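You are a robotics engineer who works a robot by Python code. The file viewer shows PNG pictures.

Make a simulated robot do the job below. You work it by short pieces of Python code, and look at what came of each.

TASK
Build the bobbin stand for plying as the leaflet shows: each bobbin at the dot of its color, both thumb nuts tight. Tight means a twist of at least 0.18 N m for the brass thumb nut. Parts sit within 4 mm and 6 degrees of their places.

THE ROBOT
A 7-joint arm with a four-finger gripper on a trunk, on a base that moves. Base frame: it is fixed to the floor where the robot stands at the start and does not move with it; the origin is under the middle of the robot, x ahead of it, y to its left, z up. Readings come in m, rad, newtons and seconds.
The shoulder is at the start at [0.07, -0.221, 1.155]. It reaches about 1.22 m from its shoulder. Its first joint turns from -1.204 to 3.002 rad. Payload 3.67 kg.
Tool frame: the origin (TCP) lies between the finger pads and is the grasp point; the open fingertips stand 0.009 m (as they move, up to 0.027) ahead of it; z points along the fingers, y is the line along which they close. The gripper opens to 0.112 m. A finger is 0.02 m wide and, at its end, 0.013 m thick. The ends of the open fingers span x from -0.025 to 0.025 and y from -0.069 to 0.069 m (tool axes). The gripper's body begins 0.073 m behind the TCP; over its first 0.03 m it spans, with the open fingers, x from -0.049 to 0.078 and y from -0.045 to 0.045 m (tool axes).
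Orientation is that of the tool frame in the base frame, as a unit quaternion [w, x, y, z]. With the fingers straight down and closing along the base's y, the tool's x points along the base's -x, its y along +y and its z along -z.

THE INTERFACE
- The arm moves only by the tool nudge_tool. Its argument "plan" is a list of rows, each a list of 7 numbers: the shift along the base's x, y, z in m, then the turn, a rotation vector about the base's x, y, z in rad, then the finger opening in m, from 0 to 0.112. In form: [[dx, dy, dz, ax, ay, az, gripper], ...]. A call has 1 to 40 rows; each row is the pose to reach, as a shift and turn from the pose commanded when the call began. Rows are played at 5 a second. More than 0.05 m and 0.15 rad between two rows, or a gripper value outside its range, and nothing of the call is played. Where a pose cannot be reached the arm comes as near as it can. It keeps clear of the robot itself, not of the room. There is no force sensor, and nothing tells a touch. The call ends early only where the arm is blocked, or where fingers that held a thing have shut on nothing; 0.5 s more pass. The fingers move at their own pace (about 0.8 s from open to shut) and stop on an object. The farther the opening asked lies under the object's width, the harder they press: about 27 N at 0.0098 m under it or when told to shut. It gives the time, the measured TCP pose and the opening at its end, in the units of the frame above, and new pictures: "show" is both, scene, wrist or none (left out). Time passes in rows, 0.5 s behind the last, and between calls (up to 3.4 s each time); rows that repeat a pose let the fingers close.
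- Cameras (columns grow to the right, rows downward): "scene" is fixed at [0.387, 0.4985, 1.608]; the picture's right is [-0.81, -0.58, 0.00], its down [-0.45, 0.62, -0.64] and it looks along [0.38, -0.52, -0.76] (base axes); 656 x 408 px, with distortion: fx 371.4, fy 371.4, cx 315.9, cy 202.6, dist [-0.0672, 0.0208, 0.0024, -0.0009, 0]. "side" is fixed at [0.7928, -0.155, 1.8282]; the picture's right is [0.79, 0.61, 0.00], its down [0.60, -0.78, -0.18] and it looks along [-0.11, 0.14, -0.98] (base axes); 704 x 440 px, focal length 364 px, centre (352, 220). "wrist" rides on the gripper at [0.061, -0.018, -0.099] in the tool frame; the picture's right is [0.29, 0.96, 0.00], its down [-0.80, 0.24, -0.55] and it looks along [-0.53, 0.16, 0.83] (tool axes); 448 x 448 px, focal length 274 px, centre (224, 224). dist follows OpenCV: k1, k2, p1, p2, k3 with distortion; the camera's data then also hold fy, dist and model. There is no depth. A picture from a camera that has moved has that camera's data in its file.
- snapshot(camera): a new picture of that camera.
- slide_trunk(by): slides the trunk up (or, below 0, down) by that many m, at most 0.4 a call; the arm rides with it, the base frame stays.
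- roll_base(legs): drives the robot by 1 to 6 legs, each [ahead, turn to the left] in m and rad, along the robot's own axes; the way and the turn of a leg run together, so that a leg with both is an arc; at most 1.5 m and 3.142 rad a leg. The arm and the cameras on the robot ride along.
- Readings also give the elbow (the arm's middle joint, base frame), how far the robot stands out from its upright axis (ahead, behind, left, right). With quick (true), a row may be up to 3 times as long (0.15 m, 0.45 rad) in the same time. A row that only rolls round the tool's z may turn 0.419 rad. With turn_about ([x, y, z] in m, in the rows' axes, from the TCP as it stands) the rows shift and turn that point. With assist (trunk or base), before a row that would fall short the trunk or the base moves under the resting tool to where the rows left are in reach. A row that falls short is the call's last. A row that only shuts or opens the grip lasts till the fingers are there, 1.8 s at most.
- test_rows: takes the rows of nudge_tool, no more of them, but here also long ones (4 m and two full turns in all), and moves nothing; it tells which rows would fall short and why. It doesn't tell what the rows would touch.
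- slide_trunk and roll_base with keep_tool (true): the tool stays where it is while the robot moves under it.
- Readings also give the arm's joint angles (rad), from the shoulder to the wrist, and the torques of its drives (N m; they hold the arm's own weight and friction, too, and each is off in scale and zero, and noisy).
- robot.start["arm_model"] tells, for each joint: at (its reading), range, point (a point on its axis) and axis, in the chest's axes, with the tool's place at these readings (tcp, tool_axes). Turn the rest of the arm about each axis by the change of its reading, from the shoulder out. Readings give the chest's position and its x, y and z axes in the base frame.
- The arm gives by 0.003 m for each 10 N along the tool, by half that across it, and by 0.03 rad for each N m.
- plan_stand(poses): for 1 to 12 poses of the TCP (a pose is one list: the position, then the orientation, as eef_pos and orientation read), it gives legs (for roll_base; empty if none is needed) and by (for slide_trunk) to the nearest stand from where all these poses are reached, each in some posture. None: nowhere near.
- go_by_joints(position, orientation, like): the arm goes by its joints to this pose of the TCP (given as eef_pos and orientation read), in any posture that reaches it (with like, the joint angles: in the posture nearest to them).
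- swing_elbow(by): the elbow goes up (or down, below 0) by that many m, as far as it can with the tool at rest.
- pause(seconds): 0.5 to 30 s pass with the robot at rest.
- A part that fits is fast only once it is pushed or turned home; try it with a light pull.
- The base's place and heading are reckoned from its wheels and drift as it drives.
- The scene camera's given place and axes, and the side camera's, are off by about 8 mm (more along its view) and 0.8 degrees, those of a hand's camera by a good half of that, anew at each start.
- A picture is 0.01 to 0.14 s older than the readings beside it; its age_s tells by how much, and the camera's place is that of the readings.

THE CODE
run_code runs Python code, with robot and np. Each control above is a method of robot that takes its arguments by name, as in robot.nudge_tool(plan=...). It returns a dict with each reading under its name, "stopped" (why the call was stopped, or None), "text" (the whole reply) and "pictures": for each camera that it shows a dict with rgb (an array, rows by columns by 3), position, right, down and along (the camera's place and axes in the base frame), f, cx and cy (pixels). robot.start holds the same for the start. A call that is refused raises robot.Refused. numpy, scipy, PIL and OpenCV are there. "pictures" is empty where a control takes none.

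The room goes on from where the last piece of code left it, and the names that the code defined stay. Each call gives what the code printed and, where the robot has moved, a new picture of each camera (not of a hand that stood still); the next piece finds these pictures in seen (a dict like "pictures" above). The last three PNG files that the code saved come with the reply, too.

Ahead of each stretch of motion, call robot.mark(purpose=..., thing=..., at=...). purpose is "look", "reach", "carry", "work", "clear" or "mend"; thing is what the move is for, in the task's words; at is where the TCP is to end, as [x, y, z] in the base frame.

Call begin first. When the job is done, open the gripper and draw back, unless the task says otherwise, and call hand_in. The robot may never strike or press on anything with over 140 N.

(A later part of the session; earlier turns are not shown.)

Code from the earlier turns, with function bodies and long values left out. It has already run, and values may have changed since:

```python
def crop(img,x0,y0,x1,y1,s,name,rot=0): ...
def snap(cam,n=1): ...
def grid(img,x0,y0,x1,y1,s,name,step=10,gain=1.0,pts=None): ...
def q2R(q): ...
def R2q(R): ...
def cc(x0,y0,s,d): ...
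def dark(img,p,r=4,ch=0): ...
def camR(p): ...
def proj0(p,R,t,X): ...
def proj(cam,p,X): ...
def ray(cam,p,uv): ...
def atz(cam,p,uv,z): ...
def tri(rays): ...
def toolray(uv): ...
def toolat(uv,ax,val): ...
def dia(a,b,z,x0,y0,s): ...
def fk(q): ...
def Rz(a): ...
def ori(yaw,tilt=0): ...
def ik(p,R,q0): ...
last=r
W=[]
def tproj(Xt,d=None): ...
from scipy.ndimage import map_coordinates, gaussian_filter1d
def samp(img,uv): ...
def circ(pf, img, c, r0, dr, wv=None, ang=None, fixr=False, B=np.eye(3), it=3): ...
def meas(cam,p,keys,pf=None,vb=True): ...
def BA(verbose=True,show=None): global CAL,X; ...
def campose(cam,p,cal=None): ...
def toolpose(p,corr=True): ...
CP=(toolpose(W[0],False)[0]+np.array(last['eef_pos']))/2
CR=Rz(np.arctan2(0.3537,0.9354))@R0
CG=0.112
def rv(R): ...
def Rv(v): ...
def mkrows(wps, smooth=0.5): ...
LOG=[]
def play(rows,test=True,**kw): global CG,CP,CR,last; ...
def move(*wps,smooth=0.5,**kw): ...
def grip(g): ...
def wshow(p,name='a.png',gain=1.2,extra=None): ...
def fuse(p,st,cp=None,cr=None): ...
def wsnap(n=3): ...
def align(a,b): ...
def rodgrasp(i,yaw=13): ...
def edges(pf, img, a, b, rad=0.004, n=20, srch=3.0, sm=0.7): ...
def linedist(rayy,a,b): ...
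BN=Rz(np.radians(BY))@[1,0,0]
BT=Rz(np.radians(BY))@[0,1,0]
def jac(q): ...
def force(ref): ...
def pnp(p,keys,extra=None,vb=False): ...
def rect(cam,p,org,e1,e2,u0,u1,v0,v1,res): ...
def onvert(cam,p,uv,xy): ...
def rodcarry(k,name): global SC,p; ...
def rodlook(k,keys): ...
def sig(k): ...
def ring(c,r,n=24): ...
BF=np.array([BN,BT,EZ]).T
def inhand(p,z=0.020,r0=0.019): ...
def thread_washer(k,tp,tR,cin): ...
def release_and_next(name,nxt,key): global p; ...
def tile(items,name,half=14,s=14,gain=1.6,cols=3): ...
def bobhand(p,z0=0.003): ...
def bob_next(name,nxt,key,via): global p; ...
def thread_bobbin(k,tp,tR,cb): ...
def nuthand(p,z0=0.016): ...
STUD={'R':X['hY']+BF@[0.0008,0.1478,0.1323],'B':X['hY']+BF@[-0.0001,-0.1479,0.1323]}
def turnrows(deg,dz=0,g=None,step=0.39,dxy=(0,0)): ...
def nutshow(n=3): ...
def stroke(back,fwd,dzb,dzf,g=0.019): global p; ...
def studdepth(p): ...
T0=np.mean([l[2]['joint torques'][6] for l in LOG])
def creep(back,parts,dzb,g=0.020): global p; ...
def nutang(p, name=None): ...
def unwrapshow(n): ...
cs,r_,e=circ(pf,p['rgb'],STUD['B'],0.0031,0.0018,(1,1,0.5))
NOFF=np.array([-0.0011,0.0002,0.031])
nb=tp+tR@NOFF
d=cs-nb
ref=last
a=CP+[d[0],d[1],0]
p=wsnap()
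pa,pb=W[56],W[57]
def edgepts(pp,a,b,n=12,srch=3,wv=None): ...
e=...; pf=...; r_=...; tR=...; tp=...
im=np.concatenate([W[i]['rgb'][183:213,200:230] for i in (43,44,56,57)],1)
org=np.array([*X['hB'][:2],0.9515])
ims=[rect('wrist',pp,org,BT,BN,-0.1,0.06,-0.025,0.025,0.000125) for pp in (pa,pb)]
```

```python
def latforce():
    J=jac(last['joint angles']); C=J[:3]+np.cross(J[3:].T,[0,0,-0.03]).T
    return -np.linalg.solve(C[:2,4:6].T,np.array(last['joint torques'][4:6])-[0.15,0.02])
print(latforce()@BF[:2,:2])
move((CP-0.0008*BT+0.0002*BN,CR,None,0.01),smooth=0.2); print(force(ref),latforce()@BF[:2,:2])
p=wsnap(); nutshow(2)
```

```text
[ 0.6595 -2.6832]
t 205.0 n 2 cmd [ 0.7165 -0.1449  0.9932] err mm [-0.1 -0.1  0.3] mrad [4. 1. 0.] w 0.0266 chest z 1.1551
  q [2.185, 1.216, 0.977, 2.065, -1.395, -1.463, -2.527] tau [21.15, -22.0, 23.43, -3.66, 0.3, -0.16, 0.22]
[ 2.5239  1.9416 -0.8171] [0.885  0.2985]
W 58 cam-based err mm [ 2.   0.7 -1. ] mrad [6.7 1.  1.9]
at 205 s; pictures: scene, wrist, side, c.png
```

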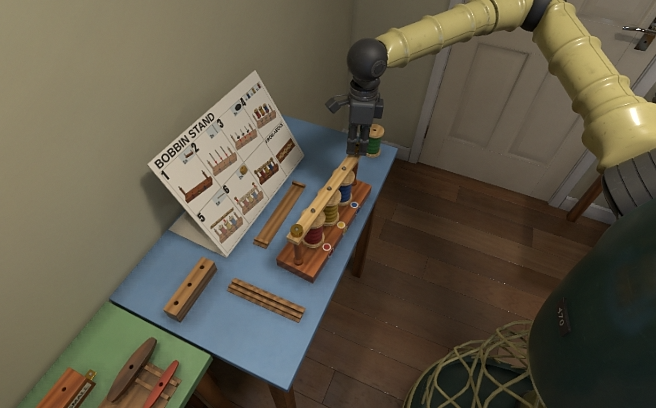

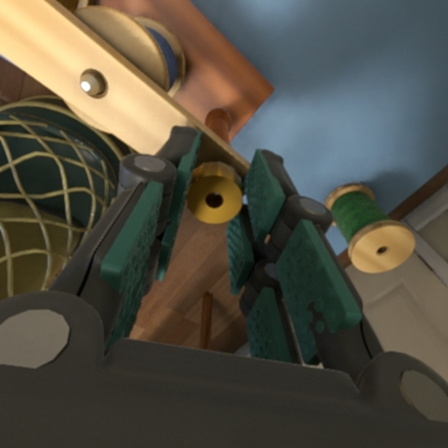

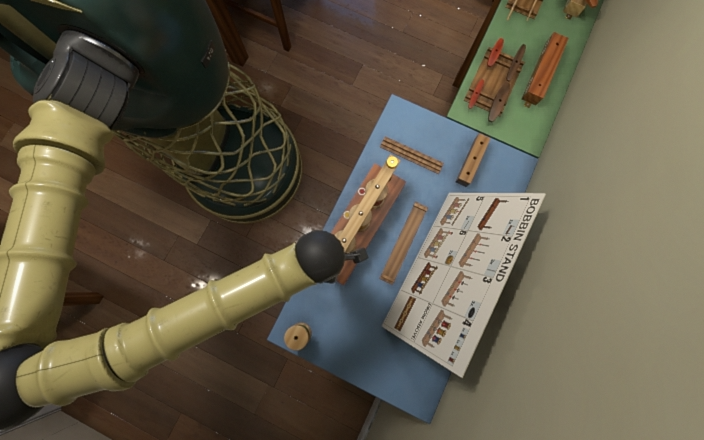

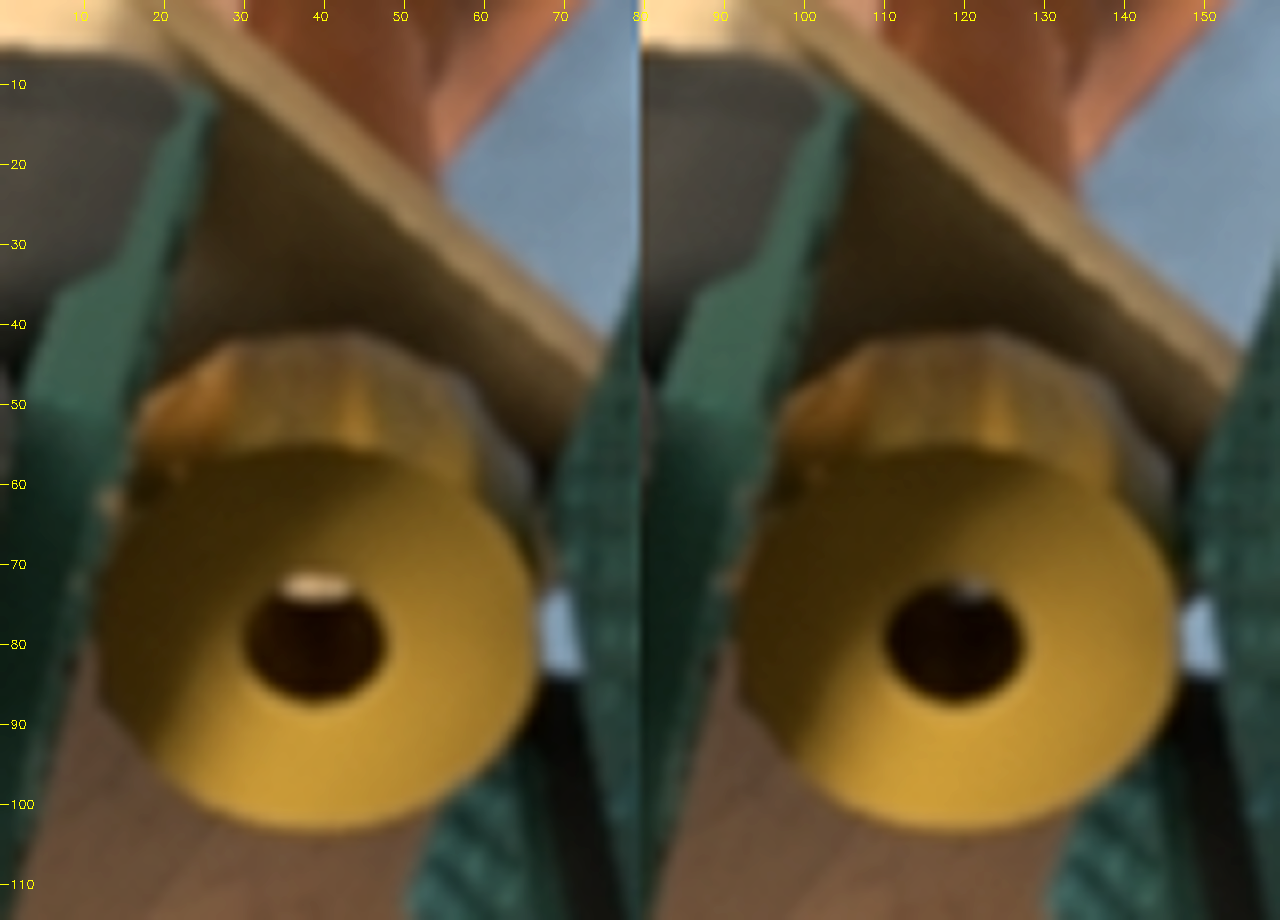

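```python
robot.mark(purpose='work',thing='second brass thumb nut',at=[CP[0],CP[1],0.983])
off=CR@np.array([-0.001,0.0002,0]); dz0=0.9868-CP[2]
rows=[[0,0,dz0*k,0,0,0,CG] for k in (0.4,0.8,1.0)]
for r_ in turnrows(-315,-0.0015):
    s=off-Rz(r_[5])@off; rows.append([s[0],s[1],dz0+r_[2],0,0,r_[5],CG])
play(rows); print(latforce())
p=wsnap(); studdepth(p); nutshow(2); print(last['text'])
```

```text
t 209.2 n 19 cmd [ 0.7158 -0.1446  0.9853] err mm [1.  0.3 2.7] mrad [-3. -2. -5.] w 0.0266 chest z 1.1539
  q [2.339, 1.162, 0.77, 2.066, -1.36, -1.375, 2.964] tau [19.18, -25.58, 18.41, -1.82, 0.6, -0.46, 0.14]
[2.4669 0.9416]
W 59 cam-based err mm [0.9 1.1 2.6] mrad [-0.7 -0.7 -3.1]
bore [-0.28 -0.12 15.  ] 4.09 stud edge -0.73 stud below nut top mm 4.39
clock: 209.2
eef_pos: [0.7168, -0.1443, 0.988]
orientation: [0.002, 0.795, 0.607, 0.0]
width: 0.0266
joint angles: [2.339, 1.162, 0.77, 2.066, -1.36, -1.375, 2.964]
joint torques: [19.18, -25.58, 18.41, -1.82, 0.6, -0.46, 0.14]
elbow: [0.4808, -0.5538, 1.2968]
joints allow a turn about the tool's z of: [0.0, -5.934]
trunk travel left (down, up): [-0.603, 0.237]
robot x, y, heading: [0.0032, -0.0025, 0.367]
stands out: [0.68, 0.28, 0.3, 0.784]
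chest position: [0.0004, -0.0003, 1.1539]
chest axes: [[0.9354, 0.3535, -0.0003], [-0.3535, 0.9354, 0.0005], [0.0004, -0.0003, 1.0]]
at 209 s; pictures: scene, wrist, side, c.png
```

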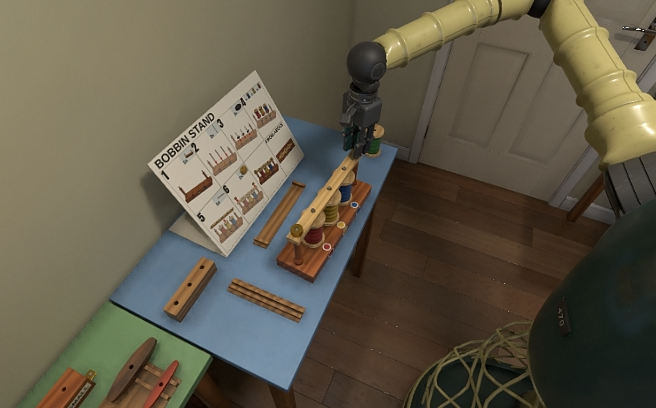

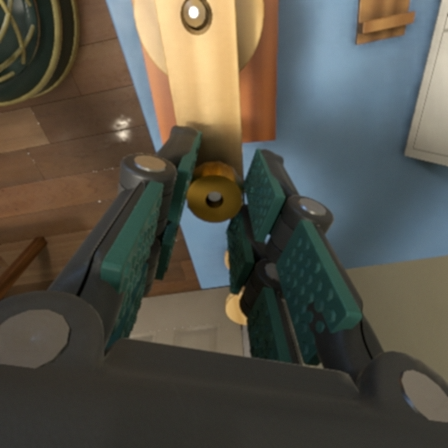

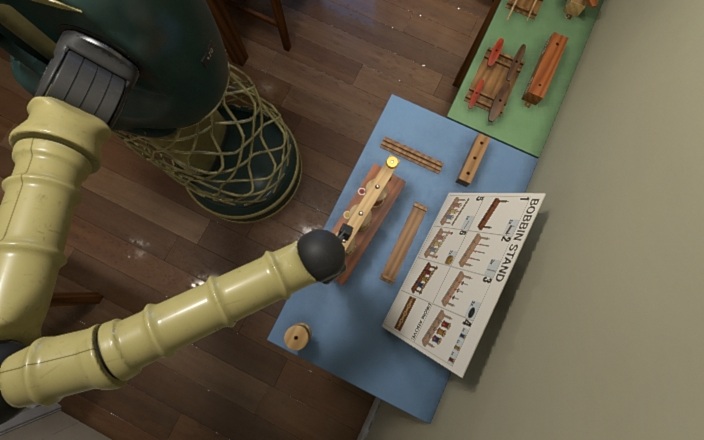

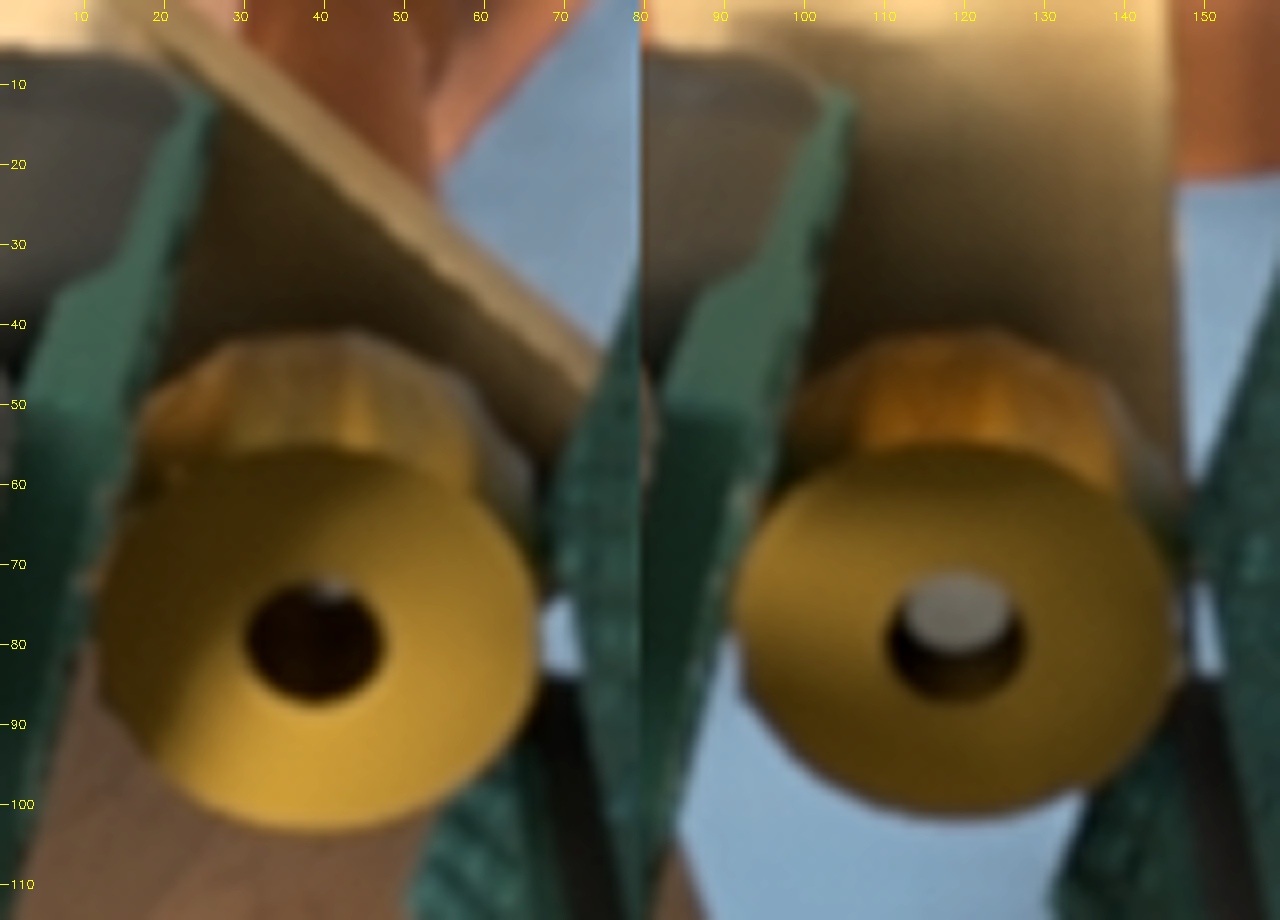

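```python
for i,(dzb,dxy) in enumerate([(0.0015,(0.0003,-0.0009)),(0.0003,(0,0)),(0.0003,(0,0))]):
    grip(0.036); play(turnrows(330 if i else 332,dzb,dxy=dxy)); grip(0.018)
    play(turnrows(-330,-0.0013)); t=last['joint torques'][6]-T0; print('TORQUE',round(t,2),latforce())
    p=wsnap(3); dd=studdepth(p)
    if t>0.12 or np.linalg.norm(latforce())>5 or last['stopped']: break
nutshow()
```

```text
t 210.0 n 1 cmd [ 0.7158 -0.1446  0.9853] err mm [-0.5  0.6  0.6] mrad [-2. -1. -2.] w 0.0364 chest z 1.1539
  q [2.339, 1.162, 0.768, 2.068, -1.361, -1.374, 2.964] tau [21.35, -27.12, 22.35, -5.43, 0.22, -0.03, 0.19]
t 213.5 n 16 cmd [ 0.7161 -0.1455  0.9868] err mm [0.5 1.3 1.5] mrad [0. 0. 1.] w 0.0364 chest z 1.1542
  q [2.169, 1.216, 0.984, 2.065, -1.405, -1.463, -2.822] tau [21.47, -21.48, 22.86, -3.57, 0.22, -0.04, 0.23]
t 214.1 n 1 cmd [ 0.7161 -0.1455  0.9868] err mm [0.7 0.9 1.2] mrad [2. 1. 1.] w 0.0256 chest z 1.1542
  q [2.169, 1.216, 0.984, 2.065, -1.405, -1.463, -2.822] tau [21.72, -21.03, 22.34, -4.37, 0.05, -0.05, 0.28]
t 217.7 n 16 cmd [ 0.7161 -0.1455  0.9855] err mm [1.1 0.6 0.8] mrad [-0.  0. -4.] w 0.0256 chest z 1.1549
  q [2.328, 1.168, 0.78, 2.066, -1.363, -1.379, 2.927] tau [21.13, -24.93, 21.27, -4.57, 0.2, -0.33, 0.09]
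TORQUE -0.14 [0.7808 1.1696]
W 60 cam-based err mm [2.6 0.5 0.5] mrad [ 0.7  0.2 -2.1]
bore [ 0.63 -0.22 15.  ] 4.09 stud edge -1.64 stud below nut top mm 2.7
t 218.2 n 1 cmd [ 0.7161 -0.1455  0.9855] err mm [0.7 0.6 0.3] mrad [ 0.  3. -4.] w 0.0361 chest z 1.1548
  q [2.328, 1.168, 0.778, 2.066, -1.363, -1.377, 2.929] tau [20.95, -27.38, 22.25, -5.29, 0.14, -0.06, 0.22]
t 221.9 n 16 cmd [ 0.7161 -0.1455  0.9858] err mm [ 1.6  0.5 -0.3] mrad [0. 0. 5.] w 0.0361 chest z 1.1546
  q [2.149, 1.22, 1.005, 2.065, -1.412, -1.47, -2.824] tau [21.65, -21.4, 22.14, -3.57, 0.2, -0.11, 0.19]
t 222.4 n 1 cmd [ 0.7161 -0.1455  0.9858] err mm [ 1.4  0.8 -0.8] mrad [0. 0. 5.] w 0.0257 chest z 1.1546
  q [2.149, 1.22, 1.005, 2.065, -1.412, -1.47, -2.822] tau [21.37, -21.5, 22.51, -3.84, 0.21, 0.09, 0.3]
t 226.0 n 16 cmd [ 0.7161 -0.1455  0.9845] err mm [ 1.3 -0.2  0.6] mrad [-3.  0. -1.] w 0.0257 chest z 1.1549
  q [2.323, 1.168, 0.784, 2.065, -1.365, -1.382, 2.927] tau [21.62, -26.62, 20.7, -5.87, -0.15, -0.23, 0.05]
TORQUE -0.18 [-0.6702  1.4193]
W 61 cam-based err mm [2.6 1.7 1.1] mrad [-2.6  1.8 -0.7]
bore [ 0.49 -0.23 15.  ] 4.12 stud edge -2.14 stud below nut top mm 1.78
t 226.5 n 1 cmd [ 0.7161 -0.1455  0.9845] err mm [0.9 1.2 0. ] mrad [-4.  2. -1.] w 0.0362 chest z 1.155
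  q [2.321, 1.168, 0.784, 2.066, -1.365, -1.381, 2.929] tau [21.21, -26.99, 22.58, -5.24, 0.23, -0.09, 0.18]
t 230.1 n 16 cmd [ 0.7161 -0.1455  0.9848] err mm [ 0.1  0.6 -0.5] mrad [-2.  4.  2.] w 0.0362 chest z 1.1551
  q [2.159, 1.216, 0.99, 2.065, -1.408, -1.464, -2.82] tau [21.56, -21.97, 22.62, -3.56, 0.25, -0.11, 0.26]
t 230.7 n 1 cmd [ 0.7161 -0.1455  0.9848] err mm [ 0.1  0.6 -1. ] mrad [-2.  4.  2.] w 0.0259 chest z 1.1551
  q [2.159, 1.216, 0.99, 2.065, -1.408, -1.463, -2.822] tau [20.93, -20.93, 22.21, -3.06, 0.26, 0.05, 0.21]
t 234.3 n 16 cmd [ 0.7161 -0.1455  0.9835] err mm [-0.4  0.5 -1.1] mrad [-4.  2. -7.] w 0.0259 chest z 1.155
  q [2.335, 1.164, 0.768, 2.065, -1.36, -1.372, 2.927] tau [20.68, -26.47, 20.99, -6.5, -0.03, -0.22, 0.11]
TORQUE -0.12 [-0.247   1.1759]
W 62 cam-based err mm [1.4 1.7 0.6] mrad [ 1.3  3.3 -3.9]
bore [ 0.14 -0.24 15.  ] 4.14 stud edge -2.68 stud below nut top mm 0.78
at 234 s; pictures: scene, wrist, side, c.png
```

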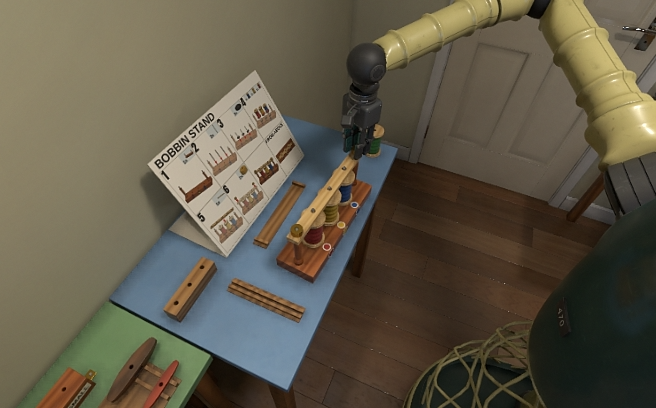

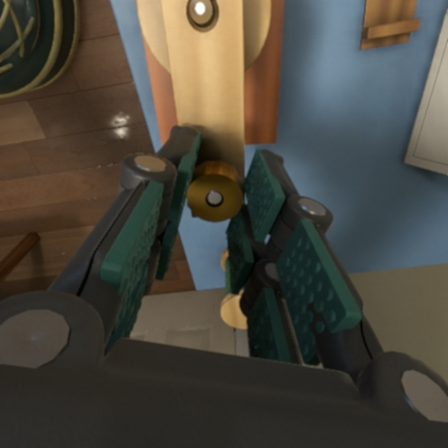

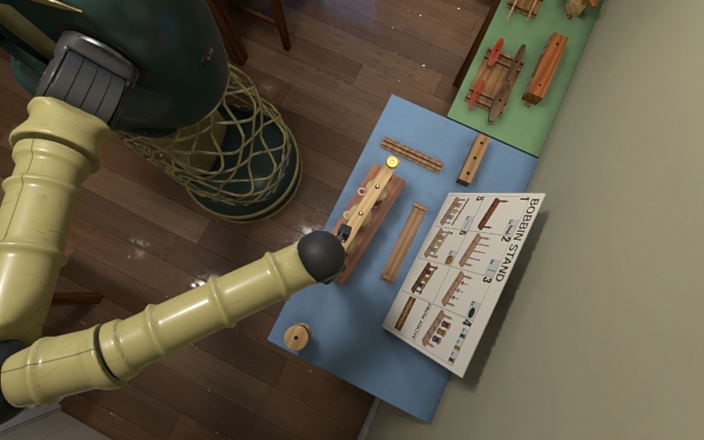

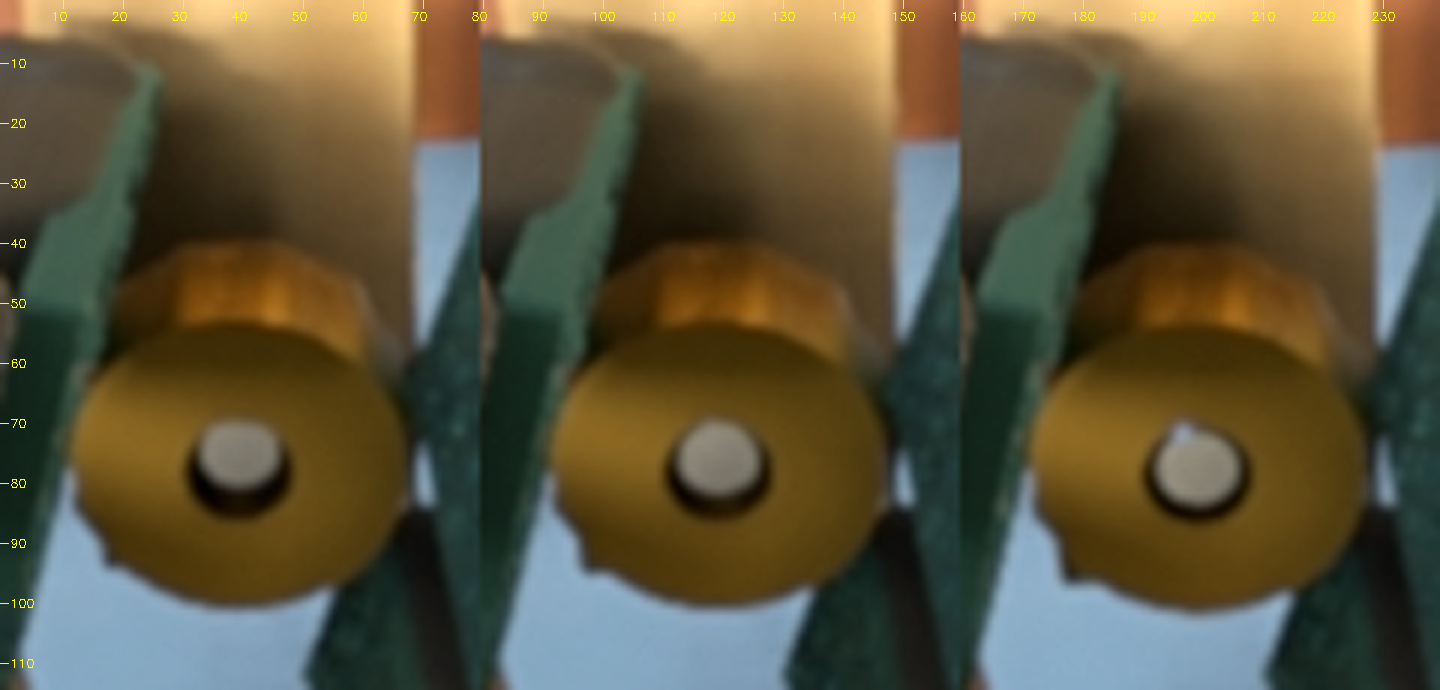

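```python
for P,R,r in LOG[-42:]:
    print(r['clock'],P.round(4),'z',r['eef_pos'][2],'w',r['width'],'j7',r['joint angles'][6],'t7',r['joint torques'][6],r['stopped'])
p=wsnap(3); studdepth(p); nutshow(3)
```

```text
155.0 [0.6833 0.1483 0.9865] z 0.9871 w 0.0355 j7 -2.489 t7 0.22 None
155.6 [0.6833 0.1483 0.9865] z 0.9869 w 0.026 j7 -2.489 t7 0.27 None
159.2 [0.6833 0.1483 0.9845] z 0.985 w 0.026 j7 2.512 t7 0.19 None
159.8 [0.6833 0.1483 0.9845] z 0.9849 w 0.0363 j7 2.506 t7 0.17 None
163.5 [0.6833 0.1483 0.985 ] z 0.9848 w 0.0363 j7 -2.489 t7 0.17 None
164.0 [0.6833 0.1483 0.985 ] z 0.9845 w 0.0255 j7 -2.485 t7 0.32 None
167.6 [0.6833 0.1483 0.9838] z 0.9832 w 0.0255 j7 2.534 t7 0.27 None
168.2 [0.6833 0.1483 0.9838] z 0.9843 w 0.0358 j7 2.534 t7 0.15 None
171.9 [0.6833 0.1483 0.9853] z 0.9848 w 0.0358 j7 -2.484 t7 0.3 None
172.4 [0.6833 0.1483 0.9853] z 0.9857 w 0.0255 j7 -2.484 t7 0.29 None
176.1 [0.6833 0.1483 0.9843] z 0.9848 w 0.0255 j7 2.566 t7 0.23 None
176.7 [0.6833 0.1483 0.9843] z 0.9853 w 0.0362 j7 2.566 t7 0.19 None
180.3 [0.6833 0.1483 0.9846] z 0.9858 w 0.0362 j7 -2.484 t7 0.26 None
181.1 [0.6833 0.1483 0.9846] z 0.986 w 0.0261 j7 -2.484 t7 0.32 None
183.3 [0.6833 0.1483 0.9841] z 0.9859 w 0.0261 j7 0.042 t7 0.32 None
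184.8 [0.6833 0.1483 0.9838] z 0.9842 w 0.0258 j7 1.429 t7 0.24 None
186.3 [0.6833 0.1483 0.9835] z 0.984 w 0.0258 j7 2.597 t7 0.28 None
186.8 [0.6833 0.1483 0.9835] z 0.9837 w 0.0367 j7 2.599 t7 0.16 None
188.8 [0.6833 0.1483 0.983 ] z 0.9832 w 0.0367 j7 0.843 t7 0.22 None
189.3 [0.6833 0.1483 0.983 ] z 0.985 w 0.0255 j7 0.84 t7 0.22 None
190.2 [0.6833 0.1483 0.983 ] z 0.9851 w 0.0263 j7 1.068 t7 0.46 None
191.1 [0.6833 0.1483 0.983 ] z 0.9849 w 0.0255 j7 1.29 t7 0.48 None
191.6 [0.6833 0.1483 0.983 ] z 0.9849 w 0.0259 j7 1.372 t7 0.56 None
192.2 [0.6833 0.1483 0.983 ] z 0.9853 w 0.0442 j7 1.388 t7 0.21 None
197.1 [0.6019 0.3437 0.8295] z 0.8294 w 0.0442 j7 -0.044 t7 0.28 None
197.9 [0.6019 0.3437 0.8295] z 0.8294 w 0.0266 j7 -0.044 t7 0.28 None
203.0 [ 0.7169 -0.1454  1.044 ] z 1.0436 w 0.0266 j7 -2.538 t7 0.21 None
204.4 [ 0.7162 -0.1442  0.9932] z 0.9954 w 0.0266 j7 -2.524 t7 0.21 None
205.0 [ 0.7165 -0.1449  0.9932] z 0.9935 w 0.0266 j7 -2.527 t7 0.22 None
209.2 [ 0.7158 -0.1446  0.9853] z 0.988 w 0.0266 j7 2.964 t7 0.14 None
210.0 [ 0.7158 -0.1446  0.9853] z 0.9859 w 0.0364 j7 2.964 t7 0.19 None
213.5 [ 0.7161 -0.1455  0.9868] z 0.9883 w 0.0364 j7 -2.822 t7 0.23 None
214.1 [ 0.7161 -0.1455  0.9868] z 0.988 w 0.0256 j7 -2.822 t7 0.28 None
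217.7 [ 0.7161 -0.1455  0.9855] z 0.9863 w 0.0256 j7 2.927 t7 0.09 None
218.2 [ 0.7161 -0.1455  0.9855] z 0.9858 w 0.0361 j7 2.929 t7 0.22 None
221.9 [ 0.7161 -0.1455  0.9858] z 0.9855 w 0.0361 j7 -2.824 t7 0.19 None
222.4 [ 0.7161 -0.1455  0.9858] z 0.985 w 0.0257 j7 -2.822 t7 0.3 None
226.0 [ 0.7161 -0.1455  0.9845] z 0.9851 w 0.0257 j7 2.927 t7 0.05 None
226.5 [ 0.7161 -0.1455  0.9845] z 0.9845 w 0.0362 j7 2.929 t7 0.18 None
230.1 [ 0.7161 -0.1455  0.9848] z 0.9843 w 0.0362 j7 -2.82 t7 0.26 None
230.7 [ 0.7161 -0.1455  0.9848] z 0.9838 w 0.0259 j7 -2.822 t7 0.21 None
234.3 [ 0.7161 -0.1455  0.9835] z 0.9824 w 0.0259 j7 2.927 t7 0.11 None
W 63 cam-based err mm [1.4 1.7 0.6] mrad [ 1.3  3.3 -3.9]
bore [ 0.16 -0.25 15.  ] 4.14 stud edge -2.7 stud below nut top mm 0.75
at 234 s; pictures: c.png
```

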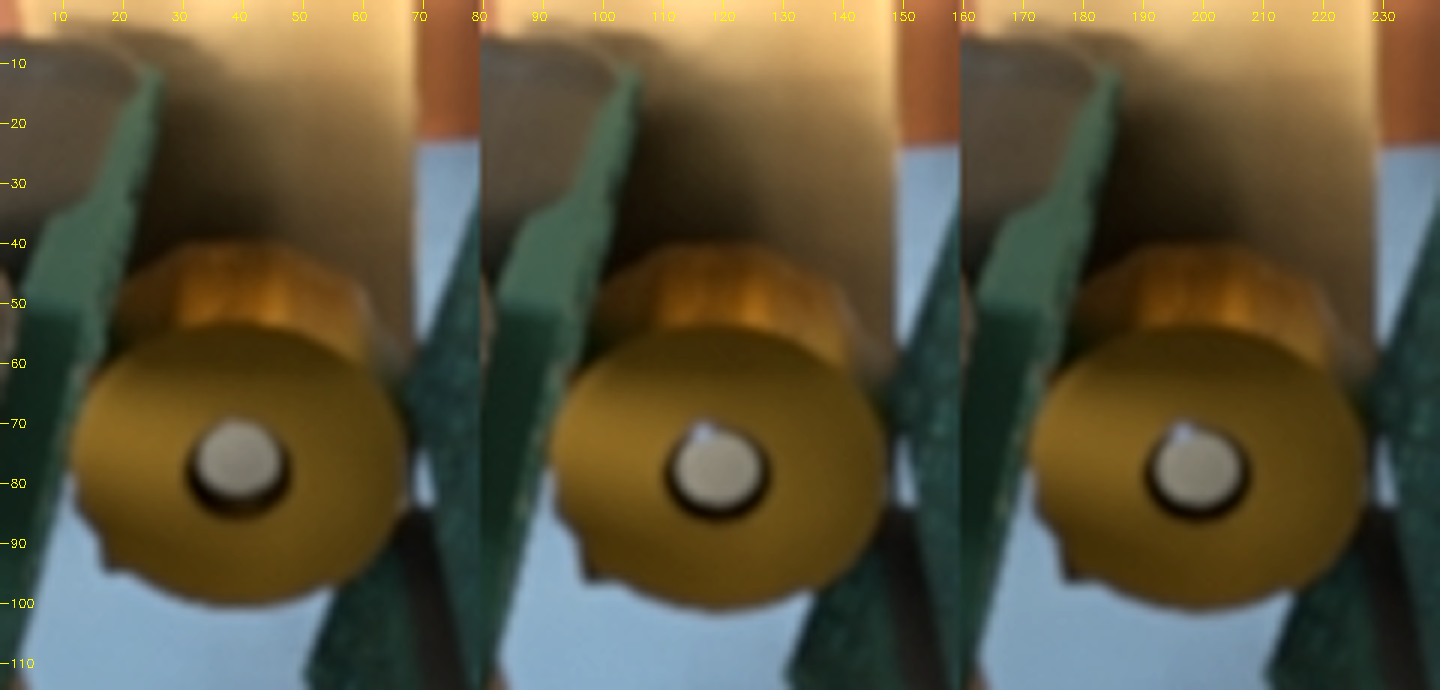

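```python
robot.mark(purpose='work',thing='second brass thumb nut',at=[0.7161,-0.1455,0.9832])
grip(0.036); play(turnrows(300,0.0002)); grip(0.0)
p=wsnap(3); studdepth(p)
play(turnrows(-150,-0.0005))
p=wsnap(3); studdepth(p); nutshow(3); unwrapshow(3)
```

```text
t 234.8 n 1 cmd [ 0.7161 -0.1455  0.9835] err mm [ 0.3 -0.3 -0.8] mrad [-2.  3. -4.] w 0.0362 chest z 1.155
  q [2.335, 1.164, 0.766, 2.065, -1.36, -1.372, 2.923] tau [21.84, -26.63, 22.25, -5.19, 0.21, 0.02, 0.18]
t 238.2 n 15 cmd [ 0.7161 -0.1455  0.9837] err mm [-0.5  1.6  1.5] mrad [1. 6. 0.] w 0.0363 chest z 1.1544
  q [2.162, 1.216, 0.984, 2.065, -1.405, -1.459, -2.299] tau [21.52, -22.27, 22.73, -3.93, 0.2, 0.01, 0.31]
t 238.7 n 1 cmd [ 0.7161 -0.1455  0.9837] err mm [-0.2  1.5  1.2] mrad [3. 7. 2.] w 0.0256 chest z 1.1544
  q [2.162, 1.216, 0.984, 2.063, -1.405, -1.459, -2.3] tau [20.95, -21.48, 22.37, -4.21, 0.01, -0.16, 0.3]
W 64 cam-based err mm [ 2.  -0.6  1.2] mrad [1.1 4.4 2.5]
bore [ 0.43 -0.22 15.  ] 3.97 stud edge -2.69 stud below nut top mm 0.75
t 240.7 n 8 cmd [ 0.7161 -0.1455  0.9832] err mm [0.5 0.2 0.6] mrad [ 3. -1.  9.] w 0.0256 chest z 1.1549
  q [2.232, 1.201, 0.895, 2.066, -1.395, -1.422, 0.307] tau [21.15, -22.93, 21.25, -5.63, -0.16, -0.13, 0.51]
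W 65 cam-based err mm [ 1.5 -1.   0.5] mrad [1.2 1.1 9.6]
bore [ 0.35 -0.12 15.  ] 4.04 stud edge -2.89 stud below nut top mm 0.38
at 241 s; pictures: scene, wrist, side, c.png, a.png
```

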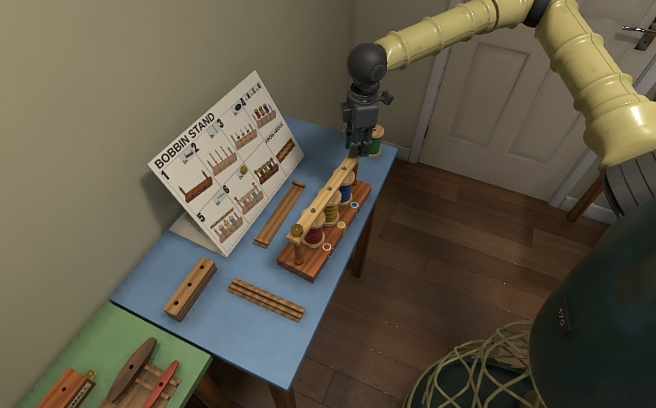

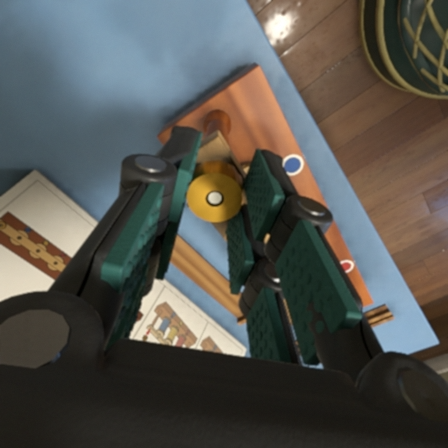

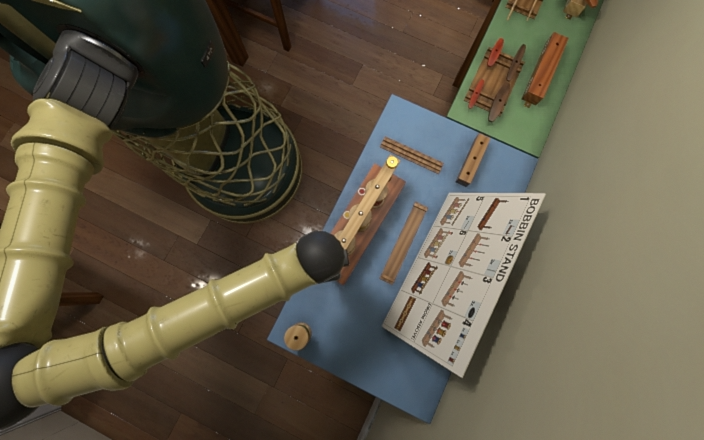

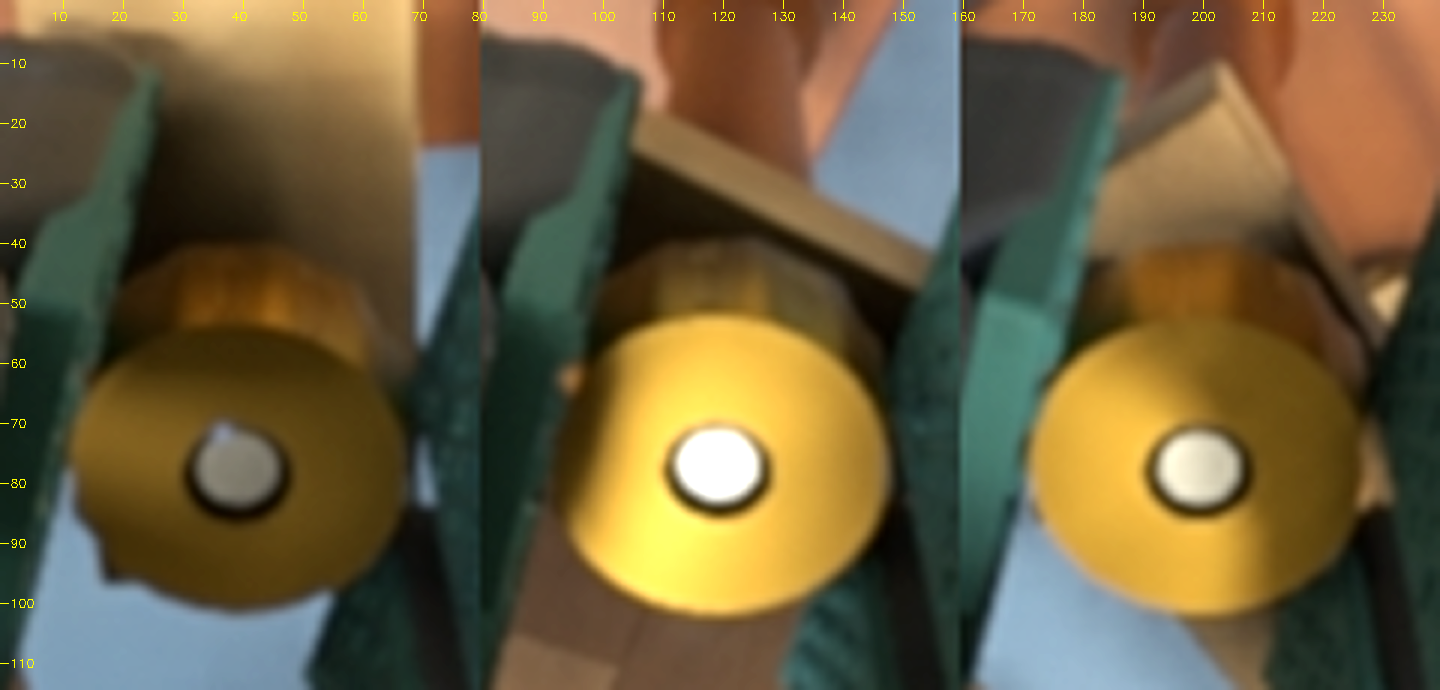

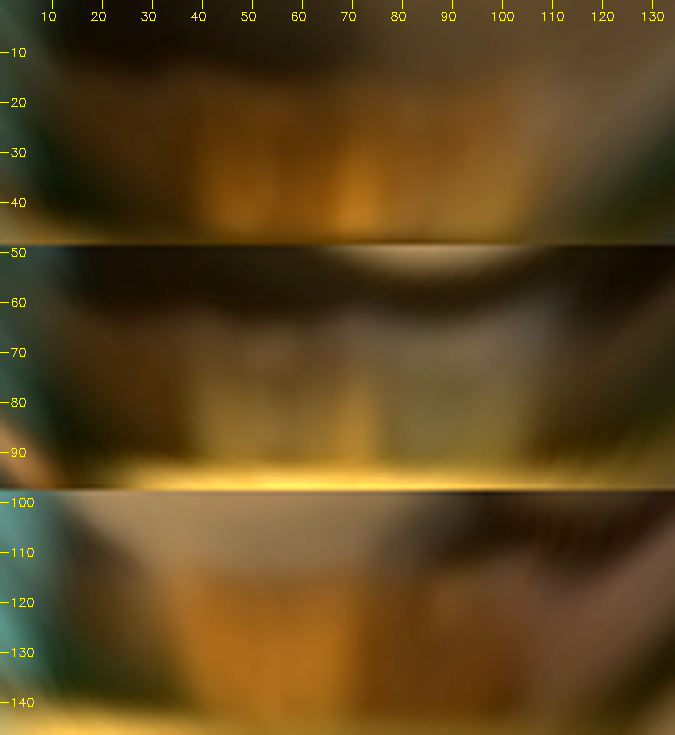

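```python
play([[0,0,0,0,0,-np.radians(7),0.0],[0,0,0,0,0,-np.radians(14),0.0]])
print('twist',last['joint torques'][6]-T0)
p=wsnap(3); studdepth(p); nutshow(3); unwrapshow(3)
```

```text
t 241.4 n 2 cmd [ 0.7161 -0.1455  0.9832] err mm [0.9 0.5 0.4] mrad [-2.  1.  6.] w 0.0257 chest z 1.1548
  q [2.248, 1.192, 0.874, 2.065, -1.389, -1.415, 0.552] tau [21.52, -23.52, 22.16, -6.9, -0.33, 0.09, 0.34]
twist 0.11012500000000003
W 66 cam-based err mm [1.1 0.2 0.9] mrad [-4.4  1.6  9.6]
bore [ 0.64 -0.13 15.  ] 4.11 stud edge -2.86 stud below nut top mm 0.44
at 241 s; pictures: scene, wrist, side, c.png, a.png
```

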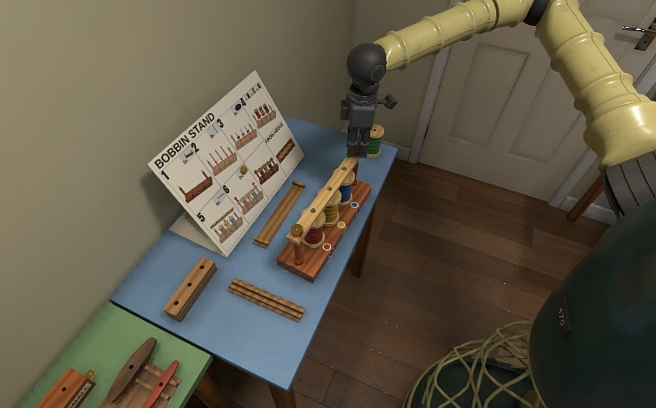

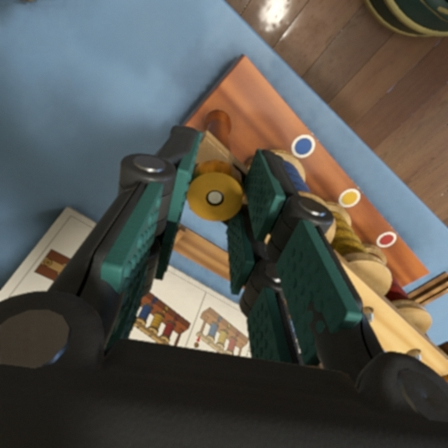

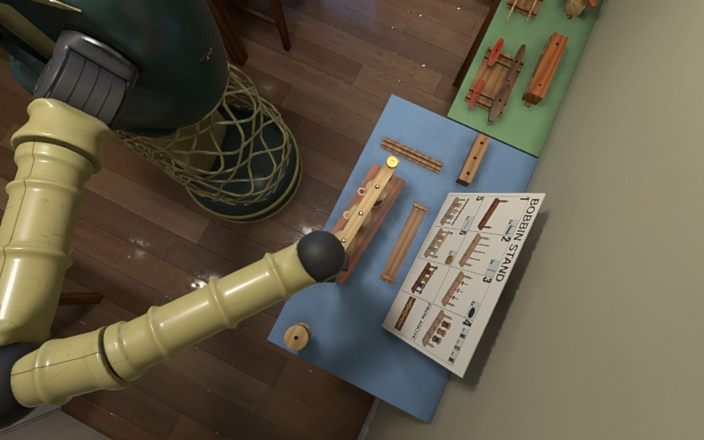

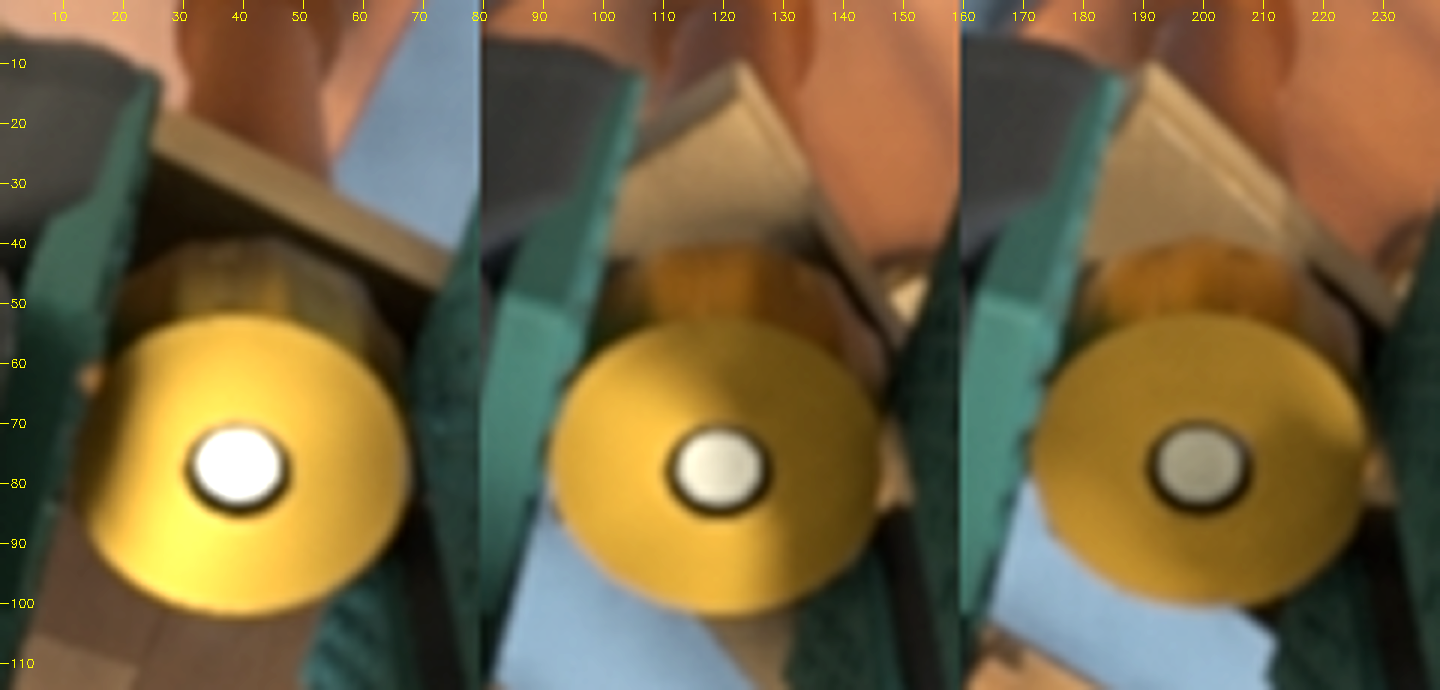

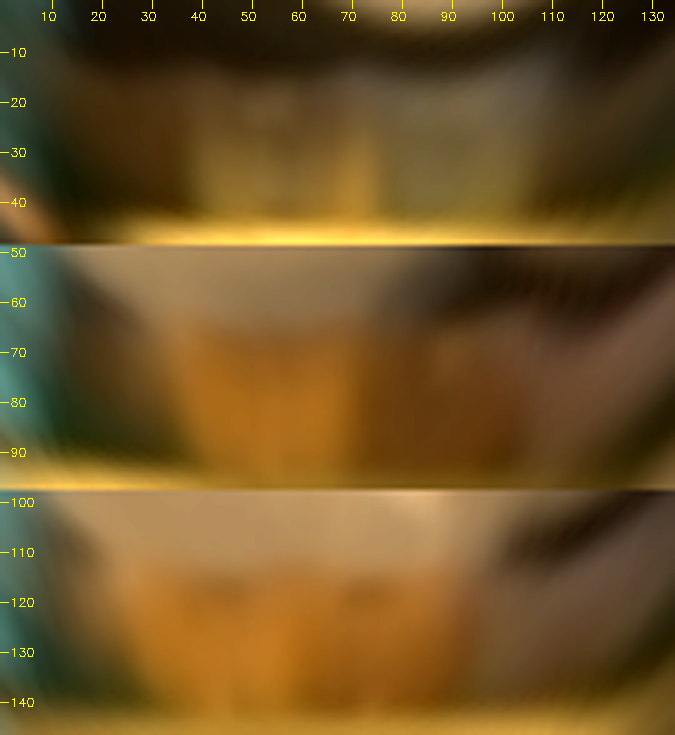

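```python
play([[0,0,0,0,0,-np.radians(10),0.0],[0,0,0,0,0,-np.radians(18),0.0]])
print('twist',last['joint torques'][6]-T0)
p=wsnap(3); studdepth(p); nutshow(3); unwrapshow(4)
r=robot.snapshot(camera='wrist'); print({k:v for k,v in r.items() if k not in('pictures',)})
```

```text
t 242.3 n 2 cmd [ 0.7161 -0.1455  0.9832] err mm [0.6 0.4 0.2] mrad [-2.  2. 11.] w 0.0254 chest z 1.1545
  q [2.248, 1.194, 0.876, 2.066, -1.389, -1.417, 0.864] tau [20.81, -24.86, 21.5, -3.83, 0.4, 0.03, 0.73]
twist 0.5001249999999999
W 67 cam-based err mm [0.7 0.4 0.2] mrad [-3.5  1.8 13.6]
bore [ 0.25 -0.15 15.  ] 4.12 stud edge -2.89 stud below nut top mm 0.4
{'stopped': None, 'text': 'taken', 'taken': ''}
at 242 s; pictures: scene, wrist, side, c.png, a.png
```

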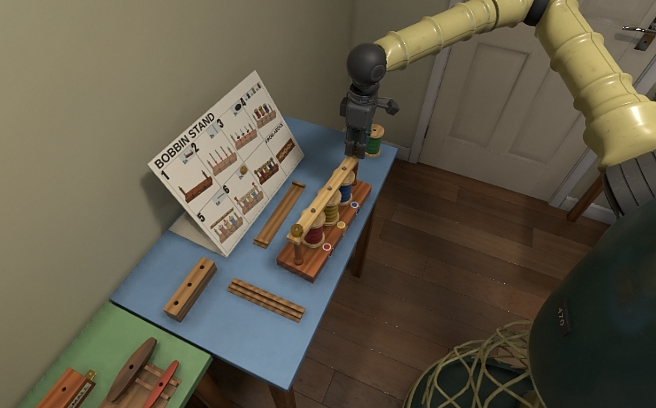

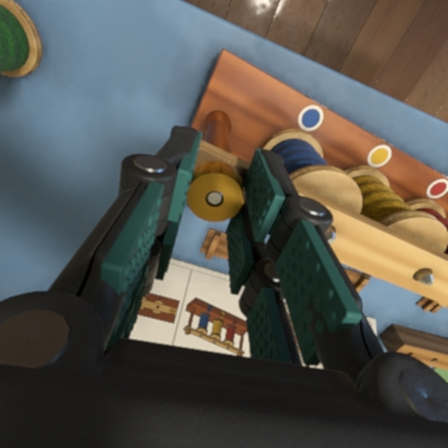

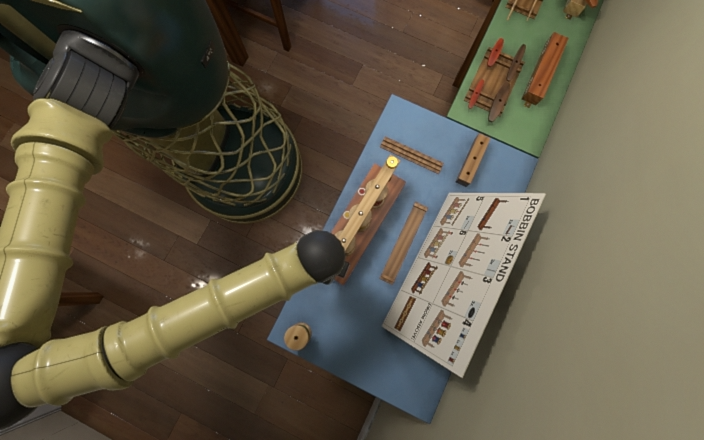

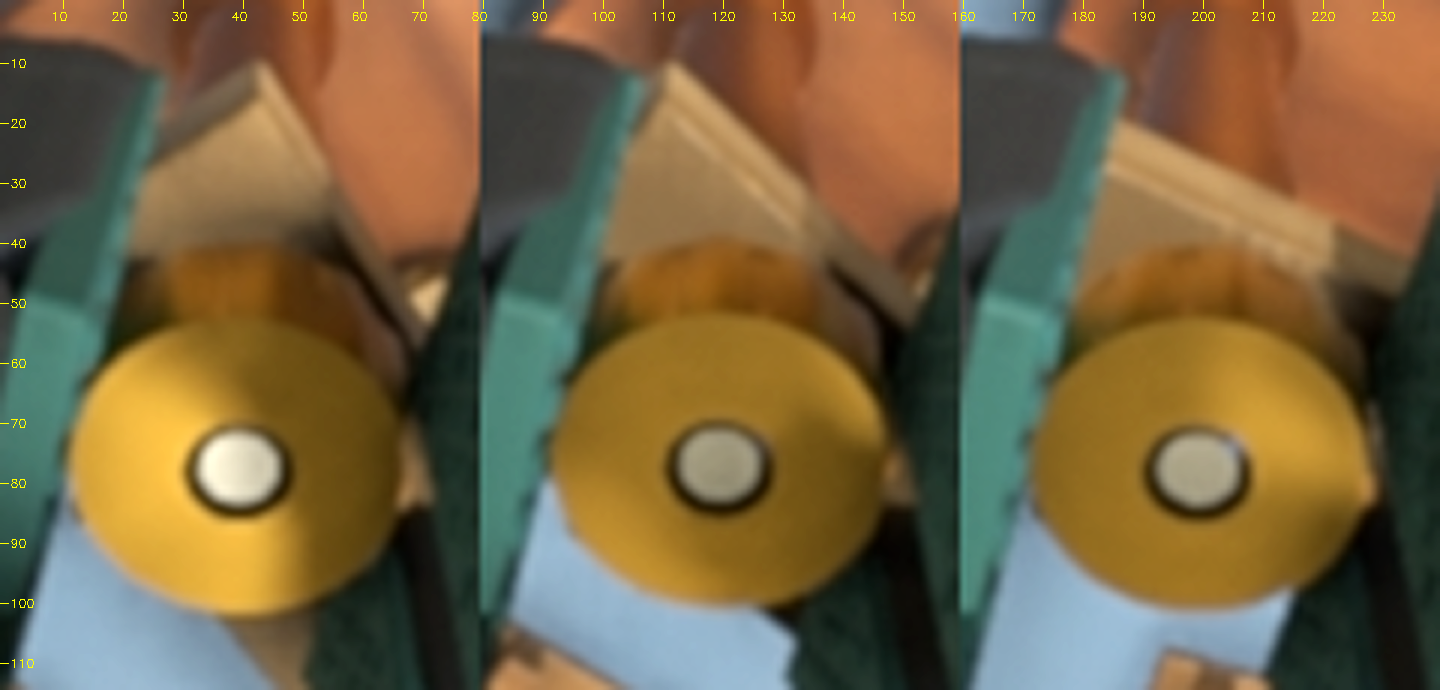

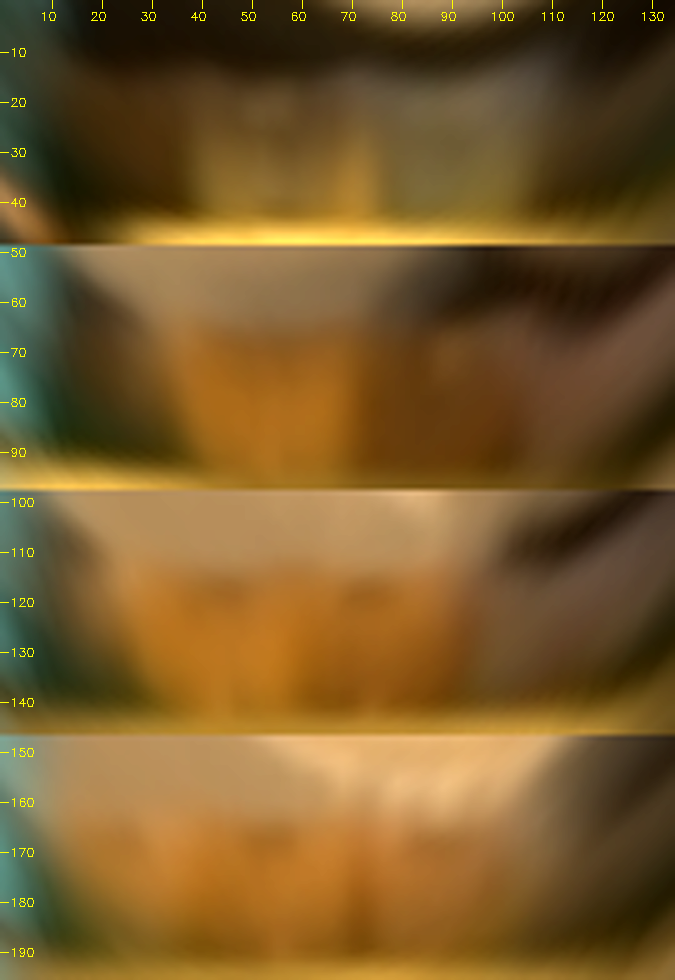

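```python
robot.mark(purpose='clear',thing='second brass thumb nut',at=[0.62,-0.2,1.12])
grip(0.05)
move(([CP[0],CP[1],1.05],CR,0.06,0.12),([0.62,-0.2,1.12],CR,0.08,0.17))
ps=snap('scene',6); pd=snap('side',6); pw=snap('wrist',3)
grid(ps['rgb'],265,130,390,290,7,'a.png')
grid(pd['rgb'],300,140,420,295,7,'b.png')
```

```text
t 242.8 n 1 cmd [ 0.7161 -0.1455  0.9832] err mm [-0.3  0.7  0.4] mrad [2. 2. 5.] w 0.05 chest z 1.1544
  q [2.248, 1.194, 0.876, 2.066, -1.389, -1.415, 0.871] tau [21.27, -24.96, 21.83, -4.65, 0.23, -0.08, 0.25]
t 245.0 n 9 cmd [ 0.62 -0.2   1.12] err mm [0.3 2.1 0.6] mrad [ 4. -1.  3.] w 0.079 chest z 1.1546
  q [2.52, 1.374, 0.972, 2.218, -1.234, -1.737, 0.918] tau [14.9, -34.57, 20.17, -7.35, 0.22, -0.01, 0.21]
at 245 s; pictures: scene, wrist, side, a.png, b.png
```

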